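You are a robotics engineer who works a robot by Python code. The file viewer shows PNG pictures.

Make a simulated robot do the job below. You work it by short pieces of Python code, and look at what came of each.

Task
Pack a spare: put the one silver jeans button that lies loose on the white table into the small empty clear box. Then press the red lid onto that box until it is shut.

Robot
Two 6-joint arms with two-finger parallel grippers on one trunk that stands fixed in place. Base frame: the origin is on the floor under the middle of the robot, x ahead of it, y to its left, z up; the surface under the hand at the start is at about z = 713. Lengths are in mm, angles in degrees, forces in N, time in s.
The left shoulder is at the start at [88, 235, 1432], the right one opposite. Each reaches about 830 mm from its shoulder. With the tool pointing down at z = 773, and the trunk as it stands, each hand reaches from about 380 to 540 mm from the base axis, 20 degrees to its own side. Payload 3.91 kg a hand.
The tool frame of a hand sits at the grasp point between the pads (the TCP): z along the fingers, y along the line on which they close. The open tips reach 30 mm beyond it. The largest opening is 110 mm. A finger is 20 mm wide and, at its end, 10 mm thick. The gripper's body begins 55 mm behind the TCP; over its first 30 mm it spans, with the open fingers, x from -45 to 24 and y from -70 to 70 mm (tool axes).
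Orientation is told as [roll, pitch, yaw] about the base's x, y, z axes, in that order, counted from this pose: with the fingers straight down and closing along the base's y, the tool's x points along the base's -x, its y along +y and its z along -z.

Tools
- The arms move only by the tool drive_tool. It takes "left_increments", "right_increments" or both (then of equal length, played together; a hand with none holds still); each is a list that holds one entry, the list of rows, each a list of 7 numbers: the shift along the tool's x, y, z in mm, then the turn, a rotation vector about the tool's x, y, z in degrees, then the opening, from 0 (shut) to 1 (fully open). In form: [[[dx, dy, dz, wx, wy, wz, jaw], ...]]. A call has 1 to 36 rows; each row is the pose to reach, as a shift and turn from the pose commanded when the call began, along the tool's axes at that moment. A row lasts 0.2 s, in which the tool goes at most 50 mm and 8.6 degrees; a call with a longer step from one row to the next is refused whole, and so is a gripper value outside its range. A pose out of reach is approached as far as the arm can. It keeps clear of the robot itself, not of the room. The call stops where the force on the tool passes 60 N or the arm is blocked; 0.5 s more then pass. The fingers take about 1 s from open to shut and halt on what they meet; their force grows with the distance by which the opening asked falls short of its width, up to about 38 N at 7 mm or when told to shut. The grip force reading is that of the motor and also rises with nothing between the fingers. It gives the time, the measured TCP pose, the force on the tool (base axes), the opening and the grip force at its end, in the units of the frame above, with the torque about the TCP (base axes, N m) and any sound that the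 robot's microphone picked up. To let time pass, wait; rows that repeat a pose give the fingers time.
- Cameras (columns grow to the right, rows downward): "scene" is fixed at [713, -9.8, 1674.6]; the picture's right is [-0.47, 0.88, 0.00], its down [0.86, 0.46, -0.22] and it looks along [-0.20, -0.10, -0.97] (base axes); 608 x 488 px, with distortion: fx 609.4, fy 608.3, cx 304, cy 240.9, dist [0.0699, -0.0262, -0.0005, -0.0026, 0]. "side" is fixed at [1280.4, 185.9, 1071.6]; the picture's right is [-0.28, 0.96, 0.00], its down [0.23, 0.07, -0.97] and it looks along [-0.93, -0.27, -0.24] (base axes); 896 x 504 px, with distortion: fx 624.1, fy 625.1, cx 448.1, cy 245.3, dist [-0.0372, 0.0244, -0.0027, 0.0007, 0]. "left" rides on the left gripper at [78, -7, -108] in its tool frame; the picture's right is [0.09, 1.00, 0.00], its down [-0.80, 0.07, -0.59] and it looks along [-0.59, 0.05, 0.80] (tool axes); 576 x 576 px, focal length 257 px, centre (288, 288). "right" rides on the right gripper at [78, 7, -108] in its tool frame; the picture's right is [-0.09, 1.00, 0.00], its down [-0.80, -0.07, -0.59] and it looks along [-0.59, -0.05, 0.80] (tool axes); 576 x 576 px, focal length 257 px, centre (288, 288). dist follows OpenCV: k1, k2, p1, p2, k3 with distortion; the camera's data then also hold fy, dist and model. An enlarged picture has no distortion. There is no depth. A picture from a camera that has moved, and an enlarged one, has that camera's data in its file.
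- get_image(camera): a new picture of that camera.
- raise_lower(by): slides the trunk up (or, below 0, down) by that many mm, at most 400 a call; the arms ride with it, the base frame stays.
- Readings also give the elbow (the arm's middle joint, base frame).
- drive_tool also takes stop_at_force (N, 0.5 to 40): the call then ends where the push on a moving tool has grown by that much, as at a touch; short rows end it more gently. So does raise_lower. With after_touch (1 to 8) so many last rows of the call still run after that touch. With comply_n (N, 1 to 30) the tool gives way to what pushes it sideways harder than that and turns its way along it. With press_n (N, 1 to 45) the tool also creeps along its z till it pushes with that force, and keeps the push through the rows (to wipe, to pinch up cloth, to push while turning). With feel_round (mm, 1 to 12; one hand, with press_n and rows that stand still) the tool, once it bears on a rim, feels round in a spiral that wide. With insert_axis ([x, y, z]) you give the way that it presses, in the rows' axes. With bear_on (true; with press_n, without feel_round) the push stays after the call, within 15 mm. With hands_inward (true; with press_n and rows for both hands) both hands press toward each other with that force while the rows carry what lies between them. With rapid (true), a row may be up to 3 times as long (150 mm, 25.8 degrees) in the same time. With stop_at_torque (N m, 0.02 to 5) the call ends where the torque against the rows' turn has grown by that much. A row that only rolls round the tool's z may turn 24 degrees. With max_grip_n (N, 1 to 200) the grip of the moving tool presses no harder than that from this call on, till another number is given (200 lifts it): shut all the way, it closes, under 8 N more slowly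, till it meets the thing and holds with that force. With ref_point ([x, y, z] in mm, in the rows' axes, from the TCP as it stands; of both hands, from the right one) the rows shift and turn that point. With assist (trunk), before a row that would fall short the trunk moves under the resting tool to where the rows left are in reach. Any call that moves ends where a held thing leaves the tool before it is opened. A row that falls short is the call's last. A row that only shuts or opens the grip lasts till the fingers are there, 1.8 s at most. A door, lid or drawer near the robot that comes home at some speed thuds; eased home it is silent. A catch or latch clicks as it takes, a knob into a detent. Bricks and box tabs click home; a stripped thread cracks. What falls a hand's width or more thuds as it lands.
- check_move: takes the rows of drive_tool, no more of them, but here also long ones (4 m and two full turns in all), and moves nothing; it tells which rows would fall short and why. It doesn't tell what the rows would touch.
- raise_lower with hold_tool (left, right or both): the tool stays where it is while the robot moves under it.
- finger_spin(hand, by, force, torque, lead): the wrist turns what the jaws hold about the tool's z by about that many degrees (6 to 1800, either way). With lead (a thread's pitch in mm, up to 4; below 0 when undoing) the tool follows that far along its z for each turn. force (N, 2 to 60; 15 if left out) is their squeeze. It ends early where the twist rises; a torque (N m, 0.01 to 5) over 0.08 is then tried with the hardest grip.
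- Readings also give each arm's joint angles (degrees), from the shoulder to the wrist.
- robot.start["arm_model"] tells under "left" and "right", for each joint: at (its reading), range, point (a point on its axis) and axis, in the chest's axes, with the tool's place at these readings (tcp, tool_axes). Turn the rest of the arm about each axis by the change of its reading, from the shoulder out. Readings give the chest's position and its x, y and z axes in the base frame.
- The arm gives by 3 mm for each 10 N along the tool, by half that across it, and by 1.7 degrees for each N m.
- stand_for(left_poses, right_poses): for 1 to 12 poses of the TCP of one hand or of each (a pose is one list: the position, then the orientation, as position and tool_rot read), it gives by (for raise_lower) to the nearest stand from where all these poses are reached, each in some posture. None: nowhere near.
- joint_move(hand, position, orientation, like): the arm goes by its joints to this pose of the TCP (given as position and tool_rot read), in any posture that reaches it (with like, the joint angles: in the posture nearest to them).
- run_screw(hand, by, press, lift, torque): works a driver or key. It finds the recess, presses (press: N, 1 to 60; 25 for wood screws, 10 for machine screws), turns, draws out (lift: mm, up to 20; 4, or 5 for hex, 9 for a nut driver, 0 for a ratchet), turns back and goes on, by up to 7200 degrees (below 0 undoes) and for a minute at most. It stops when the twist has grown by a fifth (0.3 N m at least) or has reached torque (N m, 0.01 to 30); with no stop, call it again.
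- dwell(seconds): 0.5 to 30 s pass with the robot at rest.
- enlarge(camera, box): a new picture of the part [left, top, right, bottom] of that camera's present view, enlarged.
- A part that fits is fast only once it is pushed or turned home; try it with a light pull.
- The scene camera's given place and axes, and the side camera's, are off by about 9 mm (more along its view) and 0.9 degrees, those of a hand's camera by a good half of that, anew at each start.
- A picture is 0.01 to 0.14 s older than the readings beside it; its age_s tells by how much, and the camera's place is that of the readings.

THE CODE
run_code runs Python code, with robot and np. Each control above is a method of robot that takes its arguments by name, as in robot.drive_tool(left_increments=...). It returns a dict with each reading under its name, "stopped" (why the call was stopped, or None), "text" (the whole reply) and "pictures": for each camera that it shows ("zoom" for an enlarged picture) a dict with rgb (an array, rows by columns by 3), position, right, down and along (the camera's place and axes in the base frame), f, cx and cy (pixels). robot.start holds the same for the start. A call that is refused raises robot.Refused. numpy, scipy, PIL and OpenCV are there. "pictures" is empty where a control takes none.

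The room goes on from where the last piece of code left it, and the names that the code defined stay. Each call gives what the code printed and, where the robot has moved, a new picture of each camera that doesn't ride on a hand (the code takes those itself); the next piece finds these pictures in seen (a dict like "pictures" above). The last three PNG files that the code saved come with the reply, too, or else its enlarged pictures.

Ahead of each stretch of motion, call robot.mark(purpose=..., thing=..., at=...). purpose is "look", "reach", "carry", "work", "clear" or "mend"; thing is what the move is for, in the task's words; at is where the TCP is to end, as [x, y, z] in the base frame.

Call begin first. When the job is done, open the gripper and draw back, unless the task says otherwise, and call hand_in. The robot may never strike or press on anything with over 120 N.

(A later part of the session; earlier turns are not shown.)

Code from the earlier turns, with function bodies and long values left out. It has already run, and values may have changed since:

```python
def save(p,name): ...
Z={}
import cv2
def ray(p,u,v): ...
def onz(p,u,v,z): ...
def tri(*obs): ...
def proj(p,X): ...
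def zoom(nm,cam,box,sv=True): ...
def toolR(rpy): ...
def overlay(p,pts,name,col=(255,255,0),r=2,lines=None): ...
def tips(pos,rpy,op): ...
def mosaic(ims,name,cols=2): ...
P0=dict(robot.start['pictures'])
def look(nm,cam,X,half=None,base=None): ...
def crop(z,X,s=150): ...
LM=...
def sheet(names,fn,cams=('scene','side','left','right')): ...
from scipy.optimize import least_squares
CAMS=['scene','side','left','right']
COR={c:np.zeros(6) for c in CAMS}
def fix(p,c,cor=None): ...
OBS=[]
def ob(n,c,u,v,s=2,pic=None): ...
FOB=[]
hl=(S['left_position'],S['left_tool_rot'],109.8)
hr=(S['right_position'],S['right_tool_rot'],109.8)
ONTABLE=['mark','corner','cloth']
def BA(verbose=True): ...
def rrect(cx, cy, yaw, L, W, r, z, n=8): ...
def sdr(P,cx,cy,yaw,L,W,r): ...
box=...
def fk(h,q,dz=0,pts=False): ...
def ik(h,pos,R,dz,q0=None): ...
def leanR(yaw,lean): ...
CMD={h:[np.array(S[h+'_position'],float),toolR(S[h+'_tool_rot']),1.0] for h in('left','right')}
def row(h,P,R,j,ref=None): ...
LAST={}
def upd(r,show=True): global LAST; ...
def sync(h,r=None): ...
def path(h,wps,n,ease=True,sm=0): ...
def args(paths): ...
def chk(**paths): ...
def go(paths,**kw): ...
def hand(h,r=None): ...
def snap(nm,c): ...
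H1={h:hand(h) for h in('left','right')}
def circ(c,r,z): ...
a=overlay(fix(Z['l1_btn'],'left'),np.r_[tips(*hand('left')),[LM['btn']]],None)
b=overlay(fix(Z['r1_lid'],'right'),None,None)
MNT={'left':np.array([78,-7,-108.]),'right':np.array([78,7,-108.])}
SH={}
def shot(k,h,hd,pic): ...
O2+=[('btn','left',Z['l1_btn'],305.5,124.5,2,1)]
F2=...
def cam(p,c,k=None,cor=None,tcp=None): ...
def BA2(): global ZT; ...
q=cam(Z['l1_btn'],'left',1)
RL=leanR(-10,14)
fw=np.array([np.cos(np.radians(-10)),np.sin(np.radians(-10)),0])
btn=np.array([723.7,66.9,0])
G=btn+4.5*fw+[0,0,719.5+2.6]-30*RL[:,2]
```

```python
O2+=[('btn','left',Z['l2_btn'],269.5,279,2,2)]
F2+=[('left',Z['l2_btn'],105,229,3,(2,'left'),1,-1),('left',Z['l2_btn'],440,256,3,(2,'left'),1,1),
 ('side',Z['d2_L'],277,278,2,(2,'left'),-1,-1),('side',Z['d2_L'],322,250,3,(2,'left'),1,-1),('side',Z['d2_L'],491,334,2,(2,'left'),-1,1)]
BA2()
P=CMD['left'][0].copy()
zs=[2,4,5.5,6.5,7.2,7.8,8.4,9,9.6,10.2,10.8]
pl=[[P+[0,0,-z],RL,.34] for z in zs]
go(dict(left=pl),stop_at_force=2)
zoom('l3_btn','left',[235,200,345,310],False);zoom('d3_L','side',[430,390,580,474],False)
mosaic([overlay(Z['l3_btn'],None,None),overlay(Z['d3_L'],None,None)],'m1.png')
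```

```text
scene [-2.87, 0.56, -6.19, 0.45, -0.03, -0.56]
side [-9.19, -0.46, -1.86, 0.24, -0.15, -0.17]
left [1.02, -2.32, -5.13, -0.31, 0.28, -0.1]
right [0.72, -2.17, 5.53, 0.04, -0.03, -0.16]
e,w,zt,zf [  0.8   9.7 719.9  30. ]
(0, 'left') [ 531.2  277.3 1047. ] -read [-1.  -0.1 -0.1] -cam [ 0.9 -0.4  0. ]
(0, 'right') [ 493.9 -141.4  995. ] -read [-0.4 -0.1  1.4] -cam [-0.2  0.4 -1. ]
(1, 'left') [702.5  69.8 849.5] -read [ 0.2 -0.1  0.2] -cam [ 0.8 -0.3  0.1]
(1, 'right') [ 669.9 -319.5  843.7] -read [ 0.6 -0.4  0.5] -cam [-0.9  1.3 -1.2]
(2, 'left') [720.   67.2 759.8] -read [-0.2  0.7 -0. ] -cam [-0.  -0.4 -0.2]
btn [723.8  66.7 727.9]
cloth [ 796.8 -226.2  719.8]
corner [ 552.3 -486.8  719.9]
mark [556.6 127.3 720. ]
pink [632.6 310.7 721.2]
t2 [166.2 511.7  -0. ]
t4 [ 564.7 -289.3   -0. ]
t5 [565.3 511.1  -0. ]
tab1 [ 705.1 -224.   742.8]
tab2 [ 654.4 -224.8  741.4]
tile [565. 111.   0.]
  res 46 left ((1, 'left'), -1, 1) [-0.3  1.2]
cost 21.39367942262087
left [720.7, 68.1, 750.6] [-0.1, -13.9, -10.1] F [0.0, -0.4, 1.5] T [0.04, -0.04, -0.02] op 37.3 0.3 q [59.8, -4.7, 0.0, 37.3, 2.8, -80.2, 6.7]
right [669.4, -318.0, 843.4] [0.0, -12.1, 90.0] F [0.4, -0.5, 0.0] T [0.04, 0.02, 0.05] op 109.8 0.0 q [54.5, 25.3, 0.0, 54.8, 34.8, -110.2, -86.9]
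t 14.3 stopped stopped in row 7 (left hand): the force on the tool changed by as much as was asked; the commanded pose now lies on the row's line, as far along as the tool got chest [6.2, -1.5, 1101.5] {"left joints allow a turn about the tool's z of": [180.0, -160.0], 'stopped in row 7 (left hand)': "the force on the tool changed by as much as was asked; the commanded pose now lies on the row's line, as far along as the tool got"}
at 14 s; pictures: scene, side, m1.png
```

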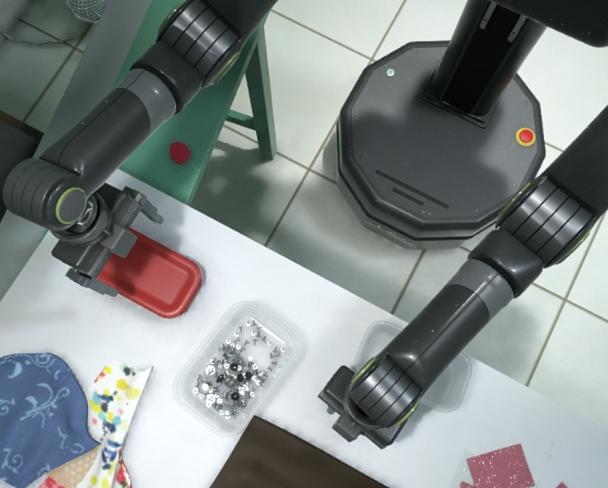

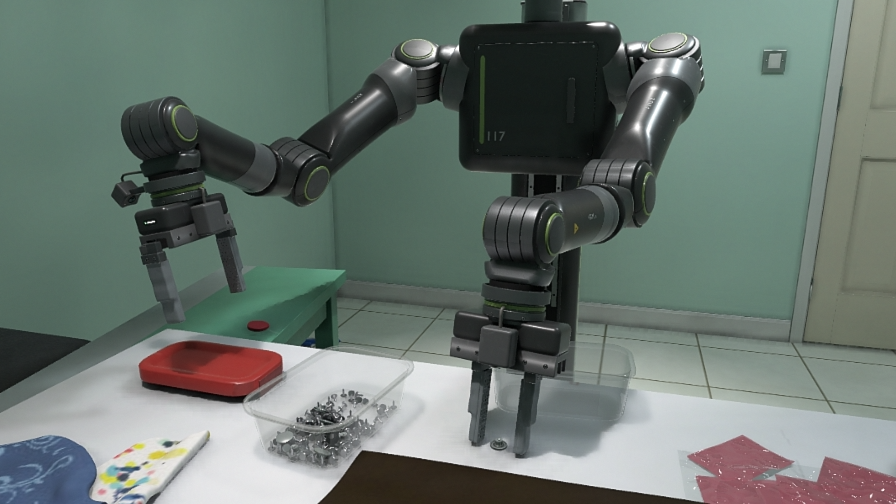

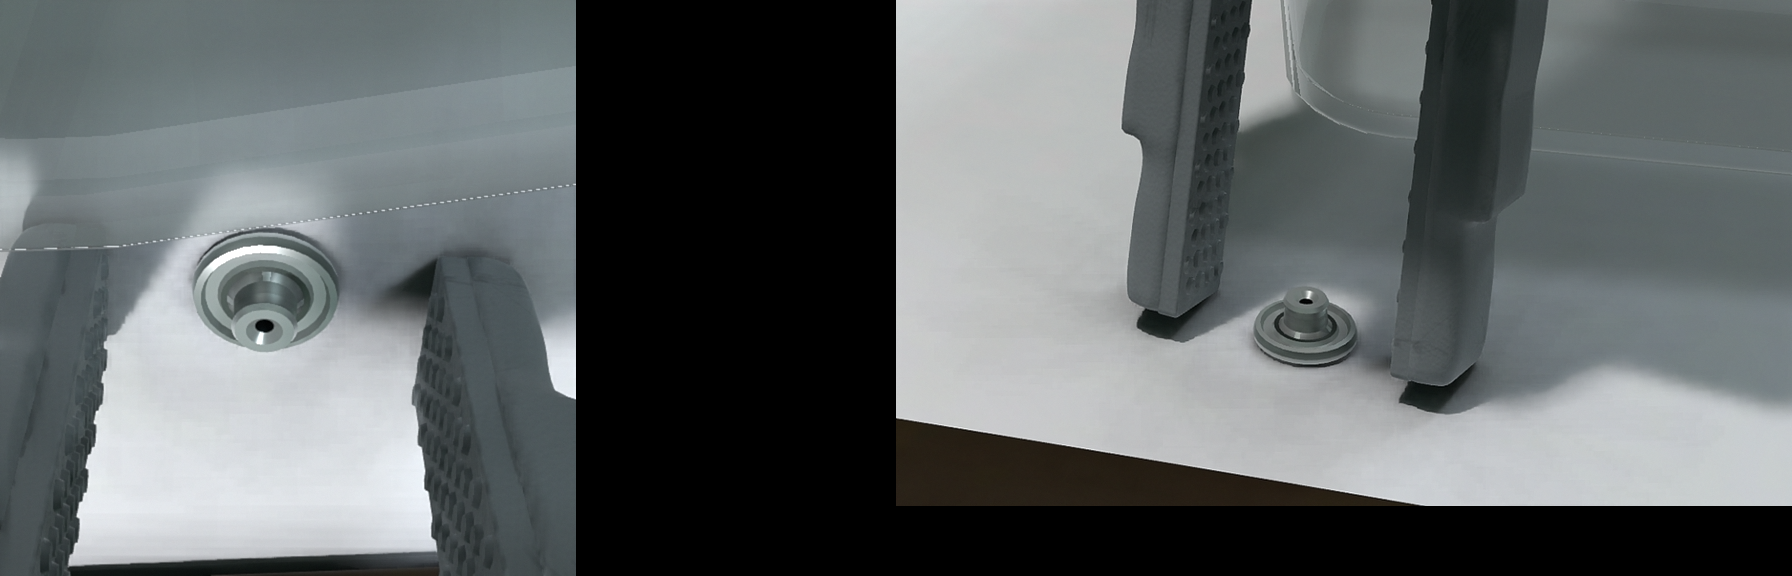

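```python
P=CMD['left'][0].copy();RL=CMD['left'][1];ZG=P[2]
go(dict(left=[[P+[0,0,.3],RL,0.]]),max_grip_n=12)
zoom('l3_btn','left',[235,200,345,310],False);zoom('d3_L','side',[430,390,580,474],False)
mosaic([overlay(Z['l3_btn'],None,None),overlay(Z['d3_L'],None,None)],'m1.png')
```

```text
left [719.9, 68.0, 752.4] [0.1, -13.9, -9.6] F [0.4, 0.3, 1.2] T [-0.01, -0.02, 0.02] op 16.8 10.2 q [60.1, -4.8, 0.0, 36.7, 2.5, -80.0, 7.2]
right [669.3, -317.9, 843.5] [-0.1, -12.1, 90.0] F [0.1, 0.0, 0.3] T [0.02, 0.0, -0.02] op 109.8 0.2 q [54.5, 25.3, 0.0, 54.8, 34.8, -110.1, -86.9]
t 16.3 stopped None chest [6.1, -1.6, 1101.6] {"left joints allow a turn about the tool's z of": [180.0, -160.0]}
at 16 s; pictures: scene, side, m1.png
```

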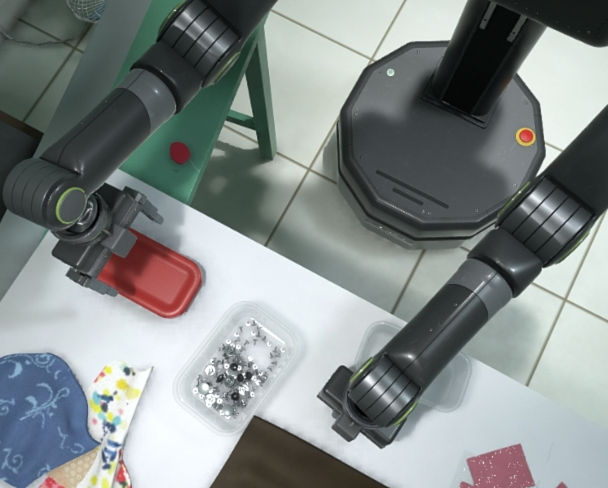

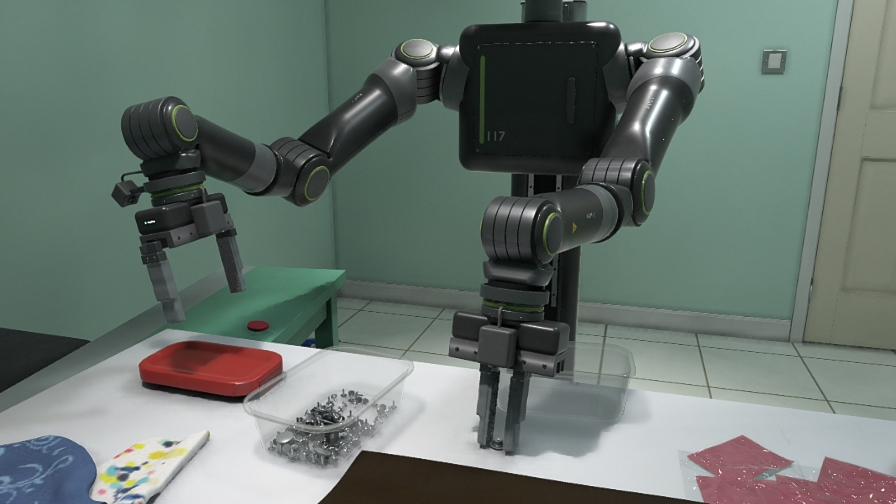

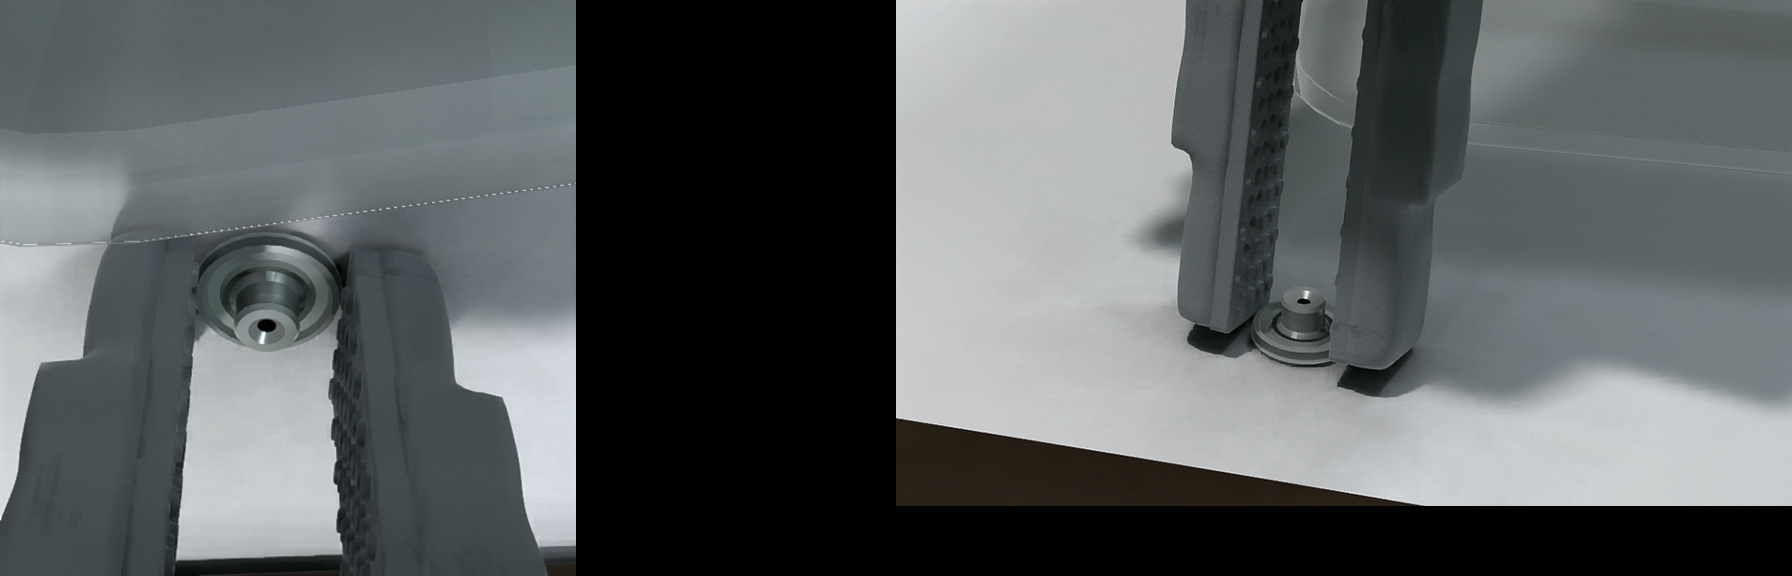

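```python
P=CMD['left'][0].copy();RB=leanR(-3,14);B=np.array([615,115,ZG+2.])
pl=path('left',[(P+[-4,2,84],RL,0),(B+[0,0,82],RB,0),(B+[0,0,7],RB,0)],18,sm=.13)
print(np.array([p[0] for p in pl]))
if chk(left=pl):
    robot.mark(purpose='carry',thing='silver jeans button into the small empty clear box',at=B.tolist())
    go(dict(left=pl))
    snap('left4','left');shot(4,'left',hand('left'),Z['left4']);zoom('d4','side',[470,320,650,430],False)
    mosaic([overlay(cam(Z['left4'],'left',4),None,None,lines=[rrect(*box,776)]),overlay(Z['d4'],None,None)],'m1.png')
```

```text
[[720.3  68.3 758.3]
 [719.9  68.5 768.4]
 [719.3  68.8 780.9]
 [718.6  69.2 795.3]
 [716.4  70.2 809.8]
 [710.8  72.6 821.8]
 [701.3  76.9 830.2]
 [687.5  83.  834.4]
 [670.   90.7 834.8]
 [652.2  98.6 834.7]
 [636.6 105.5 832.6]
 [625.5 110.4 826.2]
 [618.7 113.4 816.2]
 [615.5 114.8 803.6]
 [615.  115.  789.6]
 [615.  115.  777.2]
 [615.  115.  767.1]
 [615.  115.  759.6]]
every row is in reach
left [613.9, 113.9, 761.1] [0.1, -13.9, -2.8] F [0.0, 0.2, -0.6] T [-0.01, 0.01, 0.03] op 16.8 9.8 q [36.9, -7.2, 0.0, 81.8, -5.8, -103.2, 7.5]
right [669.3, -318.0, 843.3] [0.0, -12.1, 90.0] F [0.1, -0.7, -0.7] T [-0.03, -0.01, -0.04] op 109.8 0.1 q [54.6, 25.3, 0.0, 54.5, 34.8, -110.0, -87.0]
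t 20.9 stopped None chest [5.7, -1.4, 1101.6] {"left joints allow a turn about the tool's z of": [180.0, -160.0]}
left cam in tool [  79.    -6.1 -110.3] [-593.2   54.3  803.2]
at 21 s; pictures: scene, side, m1.png
```

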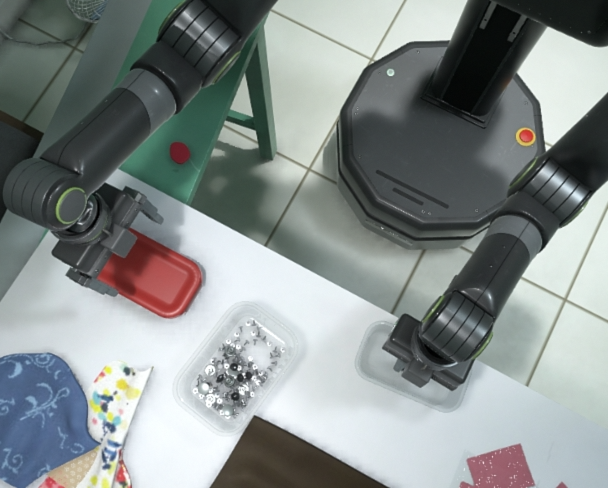

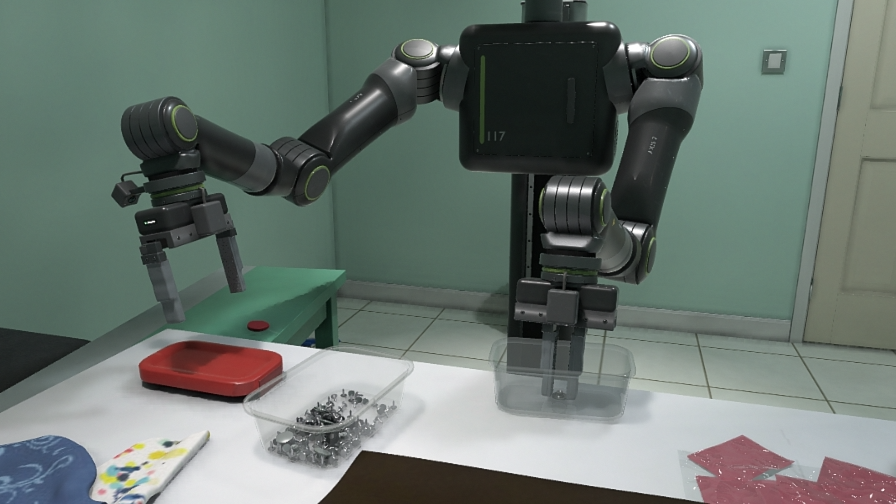

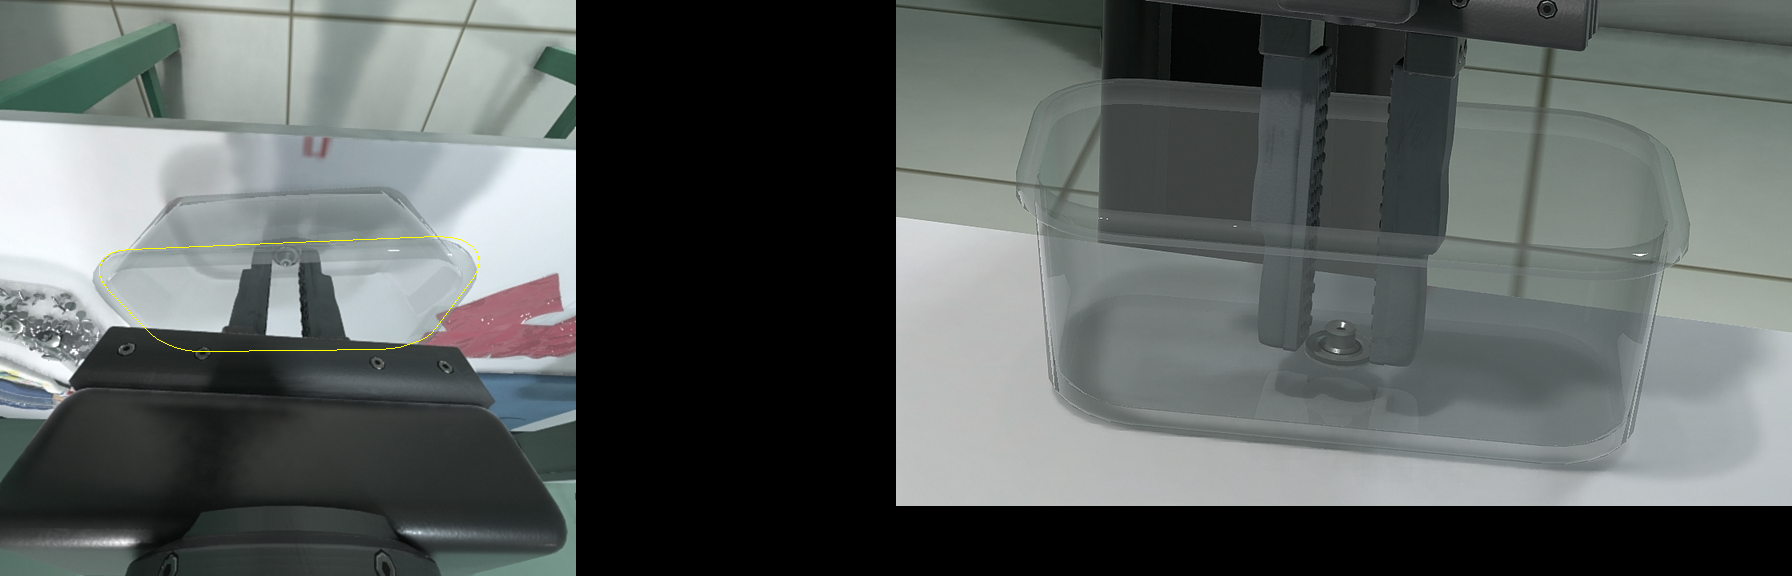

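```python
P=CMD['left'][0].copy()
go(dict(left=[[P+[0,0,-z],RB,0.] for z in (2.5,4.5,5.7,6.5,7.2)]),stop_at_force=2.5)
robot.mark(purpose='clear',thing='silver jeans button',at=CMD['left'][0].tolist())
go(dict(left=[[CMD['left'][0],CMD['left'][1],.28]]))
zoom('d5','side',[470,320,650,430],False)
snap('right5','right');shot(5,'right',hand('right'),Z['right5']);zoom('r5_lid','right',[140,35,390,285],False)
zoom('d5_R','side',[125,260,275,344],False)
def redmask(p,k=1.25):
    im=p['rgb'].astype(float);return ((im[...,0]>k*im[...,1])&(im[...,0]>k*im[...,2])&(im[...,0]>35)).astype(np.uint8)
def contour(p,k=1.25):
    return max(cv2.findContours(redmask(p,k),cv2.RETR_EXTERNAL,cv2.CHAIN_APPROX_NONE)[0],key=cv2.contourArea)[:,0].astype(float)
def lidpts(x):
    cx,cy,yaw,L,W,r,z0,z1,ins,z2,tw,tt=x
    P=[rrect(cx,cy,yaw,L,W,r,z0,5),rrect(cx,cy,yaw,L,W,r,z1,5),rrect(cx,cy,yaw,L-2*ins,W-2*ins,r-ins,z2,5)]
    return np.concatenate(P)
def hulld(p,X,uv):
    h=cv2.convexHull(proj(p,X).astype(np.float32),returnPoints=False)[:,0];H=proj(p,X)[h]
    e=np.roll(H,-1,0)-H;ok=np.linalg.norm(e,axis=1)>1e-6;H=H[ok];e=e[ok];n=np.c_[e[:,1],-e[:,0]]/np.linalg.norm(e,axis=1)[:,None]
    if ((H.mean(0)-H)*n).sum(1).mean()>0:n=-n
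    return ((uv[:,None]-H[None])*n[None]).sum(2).max(1)
V=[]
c=contour(Z['s_lid'])[::4];V.append((fix(Z['s_lid'],'scene'),c[~((c[:,0]>380)&(c[:,1]>230))]))
c=contour(Z['d_lid'])[::5];V.append((fix(Z['d_lid'],'side'),c[~((c[:,0]>600)&(c[:,1]>215))]))
for n,k in(('r1_lid',1),('r5_lid',5)):
    c=contour(Z[n])[::6];V.append((cam(Z[n],'right',k),c[c[:,1]>95]))
x0=np.array([679,-310,0,168,96,27,729,743,4,747,50,1.5])
s=least_squares(lambda x:np.r_[np.concatenate([hulld(p,lidpts(x),c)+.5 for p,c in V]),(x-x0)*.05],x0,loss='soft_l1',diff_step=1e-5);LID=s.x
print(np.round(LID,2).tolist(),[np.std(hulld(p,lidpts(LID),c)).round(2) for p,c in V])
q=cam(Z['r1_end'],'right',1);print('near tab top corners',onz(q,103,147,742),onz(q,410,111,742),'bottom',onz(q,130,125,720),onz(q,405,93,720))
mosaic([overlay(Z['d5'],None,None),overlay(fix(Z['d_lid'],'side'),lidpts(LID),None),overlay(V[3][0],lidpts(LID),None),overlay(fix(Z['d5_R'],'side'),tips(*hand('right')),None)],'m1.png')
```

```text
left [612.6, 114.0, 756.0] [0.1, -13.9, -2.8] F [0.5, -0.7, -0.1] T [-0.01, 0.01, 0.01] op 16.8 9.5 q [36.4, -7.5, 0.0, 81.5, -6.2, -102.4, 7.5]
right [669.2, -318.1, 843.3] [0.0, -12.1, 90.0] F [-0.5, 0.0, -0.1] T [0.01, -0.01, 0.01] op 109.8 0.2 q [54.6, 25.3, 0.0, 54.5, 34.8, -110.0, -87.0]
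t 22.1 stopped None chest [5.6, -1.4, 1101.6] {"left joints allow a turn about the tool's z of": [180.0, -160.0]}
left [613.1, 114.2, 755.9] [0.1, -13.9, -2.8] F [-0.3, 1.1, 1.5] T [-0.05, -0.02, 0.01] op 30.8 0.1 q [36.5, -7.5, 0.0, 81.3, -6.1, -102.3, 7.5]
right [669.2, -318.0, 843.3] [0.0, -12.1, 90.0] F [-1.3, 0.2, 0.9] T [0.01, 0.01, -0.03] op 109.8 0.0 q [54.6, 25.3, 0.0, 54.5, 34.8, -110.0, -87.0]
t 22.9 stopped None chest [5.3, -0.1, 1100.4] {'left_mean force': [-0.02, 0.12, 1.63], 'right_mean force': [-0.22, 0.1, 0.01], "left joints allow a turn about the tool's z of": [180.0, -160.0]}
right cam in tool [  79.1    7.2 -109.7] [-592.7  -53.3  803.6]
[679.32, -310.37, -0.05, 168.92, 97.2, 29.02, 730.08, 745.95, 1.33, 746.99, 50.0, 1.5] [np.float64(0.75), np.float64(0.64), np.float64(0.9), np.float64(2.34)]
near tab top corners [ 703.5 -394.9  742. ] [ 653.9 -394.8  742. ] bottom [ 702.7 -394.9  720. ] [ 653.7 -394.8  720. ]
at 23 s; pictures: scene, side, m1.png
```

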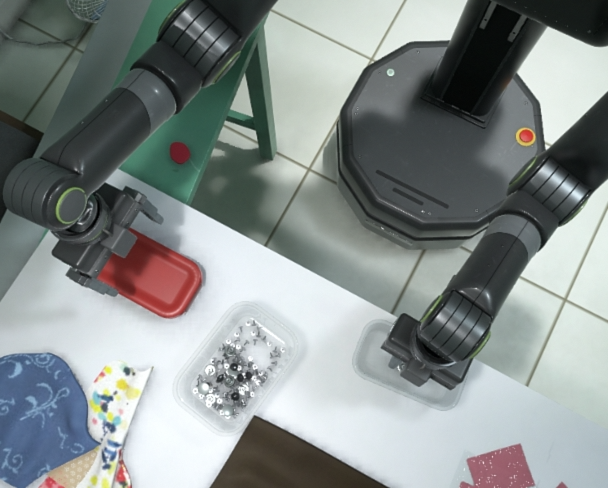

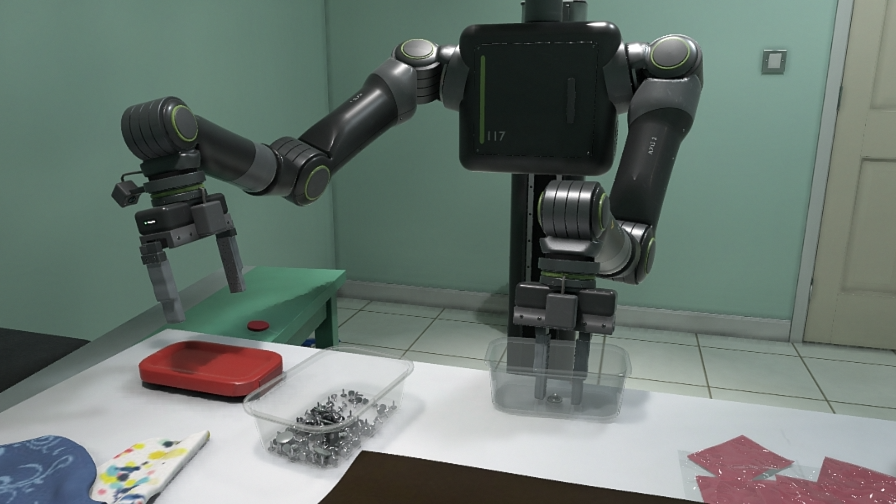

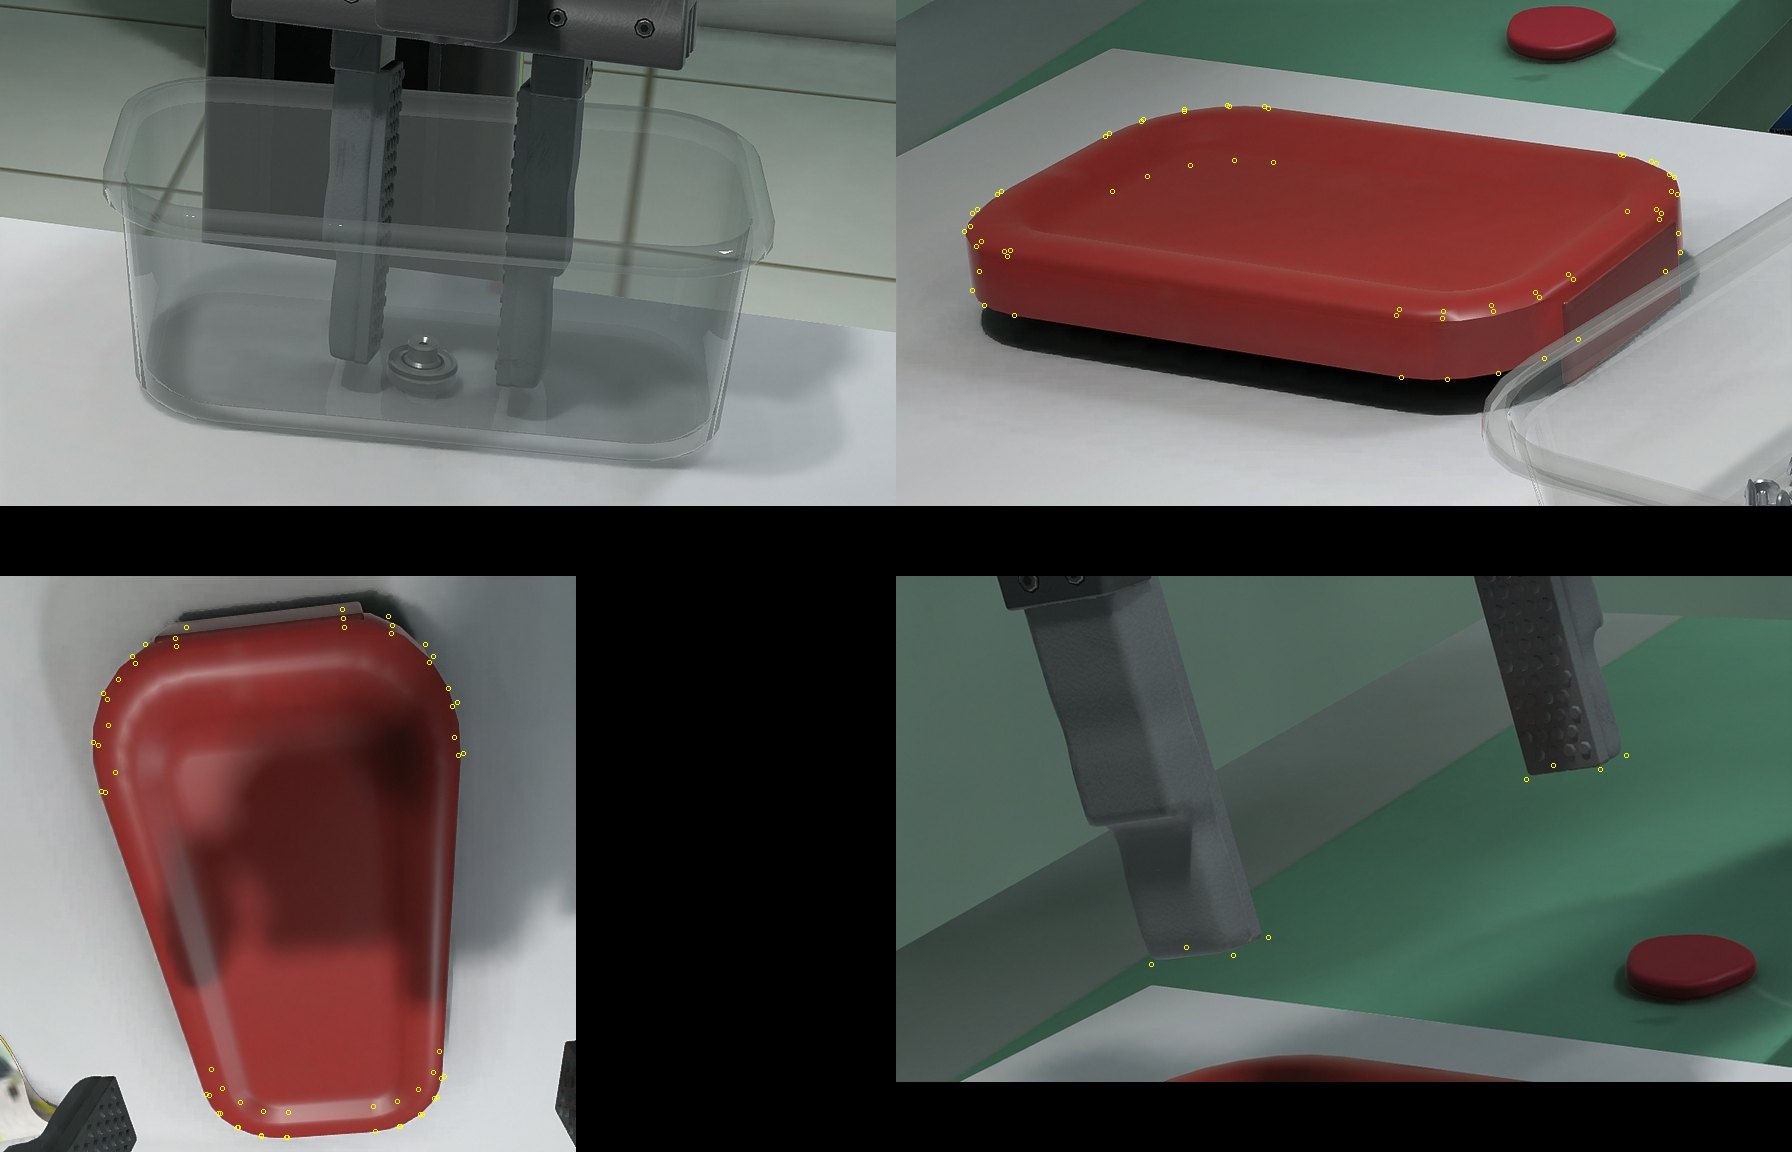

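```python
CMD['right'][0]=np.array([669.6,-319.0,844.0])
RR=leanR(90,12);GR=np.array([679.2,-307.7,726])-30*RR[:,2]
P=CMD['left'][0].copy();PK=np.array([648,300,835.])
pl=path('left',[(P+[0,0,80],RB,.28),(PK,RB,.28)],14,sm=.13)
pr=path('right',[([679.2,-315,805],RR,1),(GR,RR,1)],14,sm=.15)
print(np.array([p[0] for p in pl]))
if chk(left=pl,right=pr):
    robot.mark(purpose='reach',thing='red lid',at=GR.tolist())
    go(dict(left=pl,right=pr))
    for h in('left','right'): snap(h+'6',h);shot(6,h,hand(h),Z[h+'6'])
    mosaic([overlay(cam(Z['left6'],'left',6),None,None,lines=[rrect(*box,776)]),overlay(cam(Z['right6'],'right',6),lidpts(LID),None,r=1)],'m1.png')
    zoom('s6_box','scene',[340,310,480,422],False);zoom('d6_box','side',[470,325,645,425],False);zoom('d6_lid','side',[125,320,305,420],False);zoom('l6_box','left',[0,130,180,310],False)
    mosaic([overlay(Z[n],None,None) for n in('s6_box','d6_box','l6_box','d6_lid')],'m2.png')
```

```text
[[615.  115.  762.4]
 [615.  115.  776.6]
 [615.  115.  794.3]
 [615.5 117.8 812.1]
 [617.2 127.3 825.2]
 [620.2 144.4 832.2]
 [624.5 168.1 833.1]
 [628.8 192.5 833.5]
 [633.  216.2 833.8]
 [637.  238.5 834.1]
 [640.6 258.7 834.4]
 [643.7 276.2 834.7]
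 [646.2 290.2 834.9]
 [648.  300.  835. ]]
every row is in reach
left [645.2, 301.2, 837.5] [0.1, -13.9, -2.8] F [0.2, -0.5, -0.1] T [0.07, -0.04, -0.01] op 30.6 0.0 q [42.7, 20.7, 0.0, 81.4, 21.2, -109.0, 4.9]
right [680.5, -313.5, 752.4] [-0.1, -12.1, 90.0] F [0.8, 0.4, -0.4] T [0.0, 0.02, 0.0] op 109.8 0.0 q [53.9, 21.8, 0.0, 39.3, 30.8, -95.3, -93.7]
t 26.7 stopped None chest [4.9, 0.8, 1101.0] {"left joints allow a turn about the tool's z of": [170.0, -160.0], "right joints allow a turn about the tool's z of": [260.0, -70.0]}
left cam in tool [  78.9   -7.2 -109.6] [-593.2   53.6  803.3]
right cam in tool [  78.4    7.4 -111.3] [-592.3  -52.4  804.1]
at 27 s; pictures: scene, side, m1.png, m2.png
```

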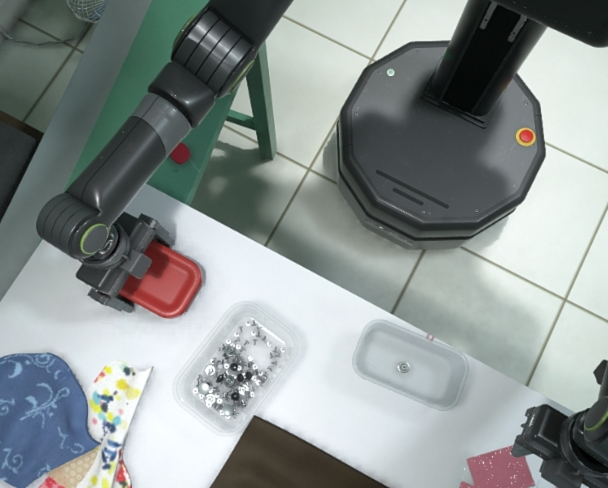

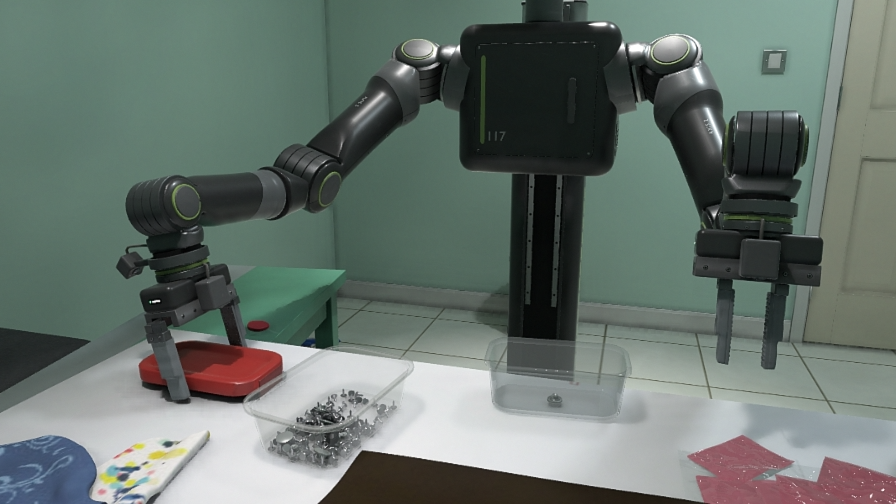

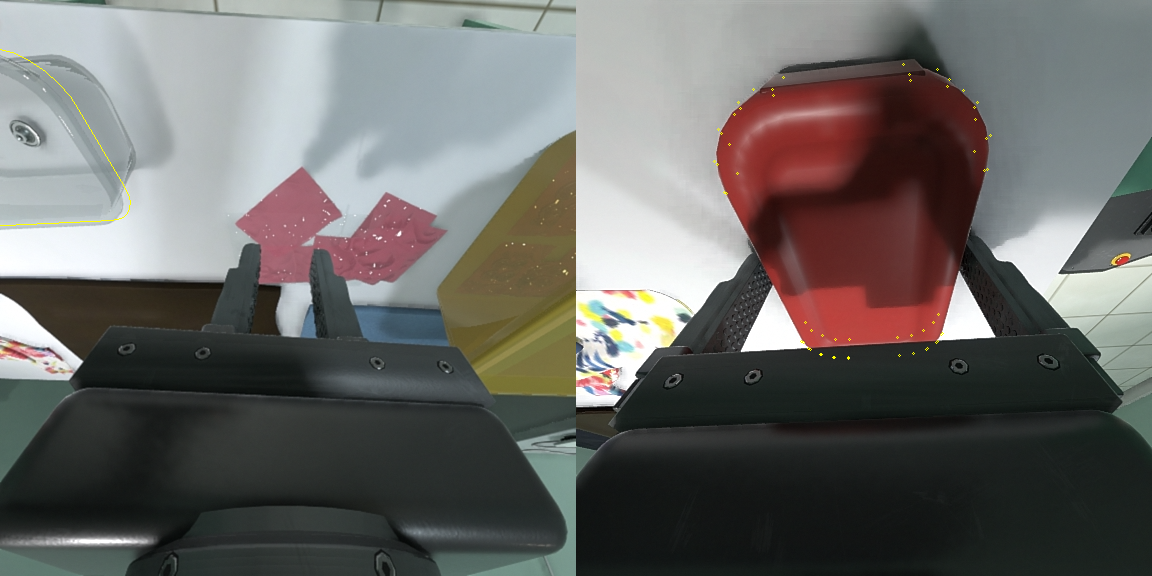

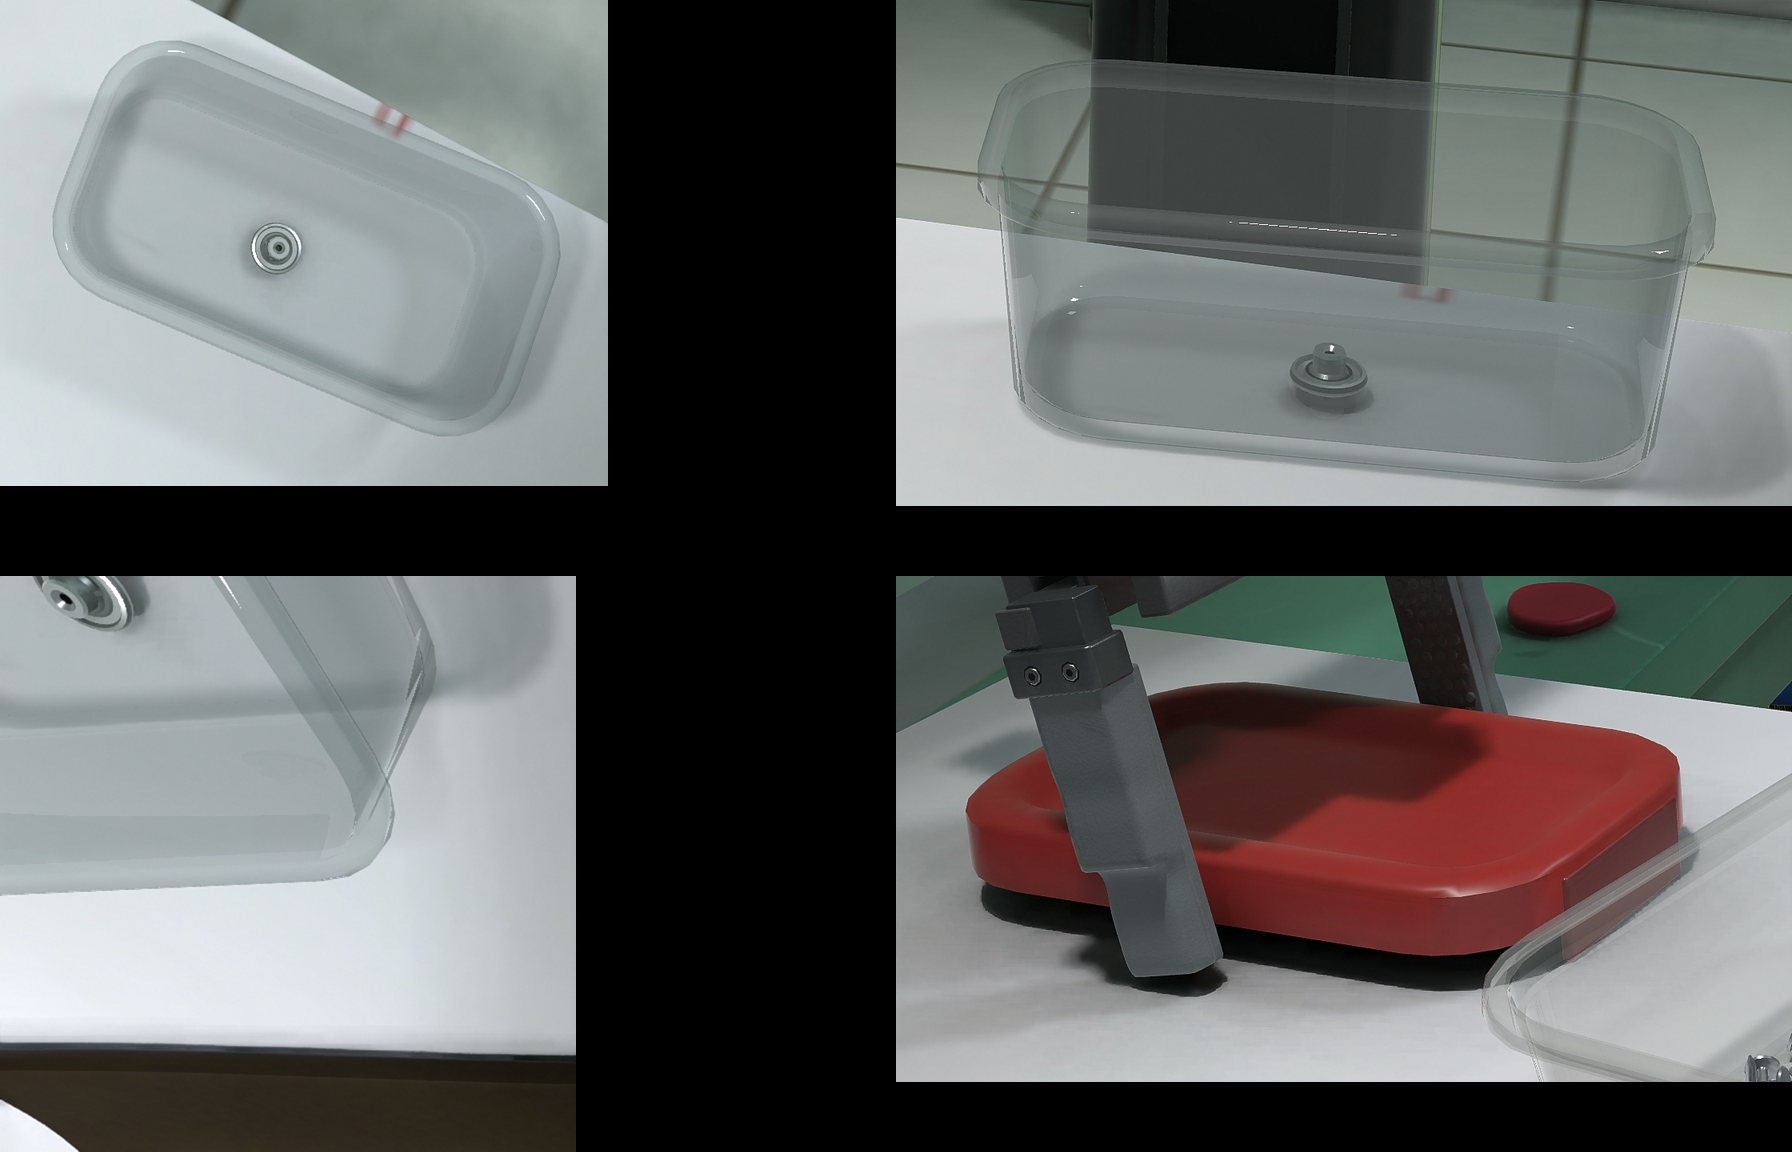

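```python
go(dict(right=[[CMD['right'][0],RR,0.]]),max_grip_n=30)
snap('right7','right');shot(7,'right',hand('right'),Z['right7'])
zoom('d7_lid','side',[125,320,305,420],False);zoom('s7_lid','scene',[70,200,220,340],False)
from scipy.ndimage import map_coordinates,gaussian_filter
def edgefit(p,x0,z,rng=5,it=3):
    g=gaussian_filter(p['rgb'].astype(float).mean(2),.8);x=np.array(x0,float)
    for _ in range(it):
        Q=rrect(*x,z);d=np.r_[0,np.cumsum(np.linalg.norm(np.diff(Q,axis=0),axis=1))];t=np.arange(0,d[-1],2.)
        Q=np.array([np.interp(t,d,Q[:,k]) for k in range(3)]).T;uv=proj(p,Q)
        T=np.roll(uv,-1,0)-np.roll(uv,1,0);N=np.c_[T[:,1],-T[:,0]];N/=np.linalg.norm(N,axis=1)[:,None]
        if ((uv-uv.mean(0))*N).sum()<0:N=-N
        s=np.arange(-rng,rng+.1,.25);S_=uv[:,None]+s[None,:,None]*N[:,None]
        I=map_coordinates(g,[S_[...,1],S_[...,0]],order=1);G_=np.gradient(I,axis=1)
        E=uv+s[G_.argmax(1)][:,None]*N;W=np.array([onz(p,u,v,z) for u,v in E])
        r=least_squares(lambda y:sdr(W,*y),x,loss='cauchy',f_scale=.3);x=r.x
    return x,np.median(np.abs(r.fun))
print('old',edgefit(fix(Z['s_box'],'scene'),box,776))
BOX,e=edgefit(fix(Z['s6_box'],'scene'),[613,111,4,162.5,90,24],776,rng=8);print('new',np.round(BOX,2).tolist(),e)
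mosaic([overlay(fix(Z['s6_box'],'scene'),None,None,lines=[rrect(*BOX,776)]),overlay(fix(Z['d6_box'],'side'),None,None,lines=[rrect(*BOX,776)]),overlay(cam(Z['right7'],'right',7),lidpts(LID),None,r=1),overlay(fix(Z['d7_lid'],'side'),lidpts(LID),None)],'m1.png')
overlay(fix(Z['s7_lid'],'scene'),lidpts(LID),'m2.png',r=1)
```

```text
left [645.1, 301.1, 837.5] [0.1, -13.9, -2.8] F [0.3, 0.1, -0.5] T [-0.02, 0.03, 0.04] op 30.6 0.0 q [42.7, 20.7, 0.0, 81.4, 21.2, -109.0, 4.9]
right [680.9, -314.9, 753.2] [0.1, -12.1, 90.0] F [-0.2, 0.9, 0.3] T [0.01, -0.02, 0.0] op 97.0 27.1 q [54.0, 21.9, 0.0, 39.1, 30.8, -95.4, -93.8]
t 27.7 stopped None chest [4.9, 0.8, 1101.0] {'left_mean force': [0.21, 0.03, -0.09], 'right_mean force': [0.01, -0.06, 0.05], "right joints allow a turn about the tool's z of": [260.0, -70.0]}
right cam in tool [  78.9    7.6 -109.3] [-590.6  -50.9  805.4]
old (array([613.9, 114.9,   6. , 163.3,  90.9,  26.8]), np.float64(0.06991693500495622))
new [613.78, 110.47, 6.04, 163.29, 90.9, 26.81] 0.075552160306529
at 28 s; pictures: scene, side, m1.png, m2.png
```

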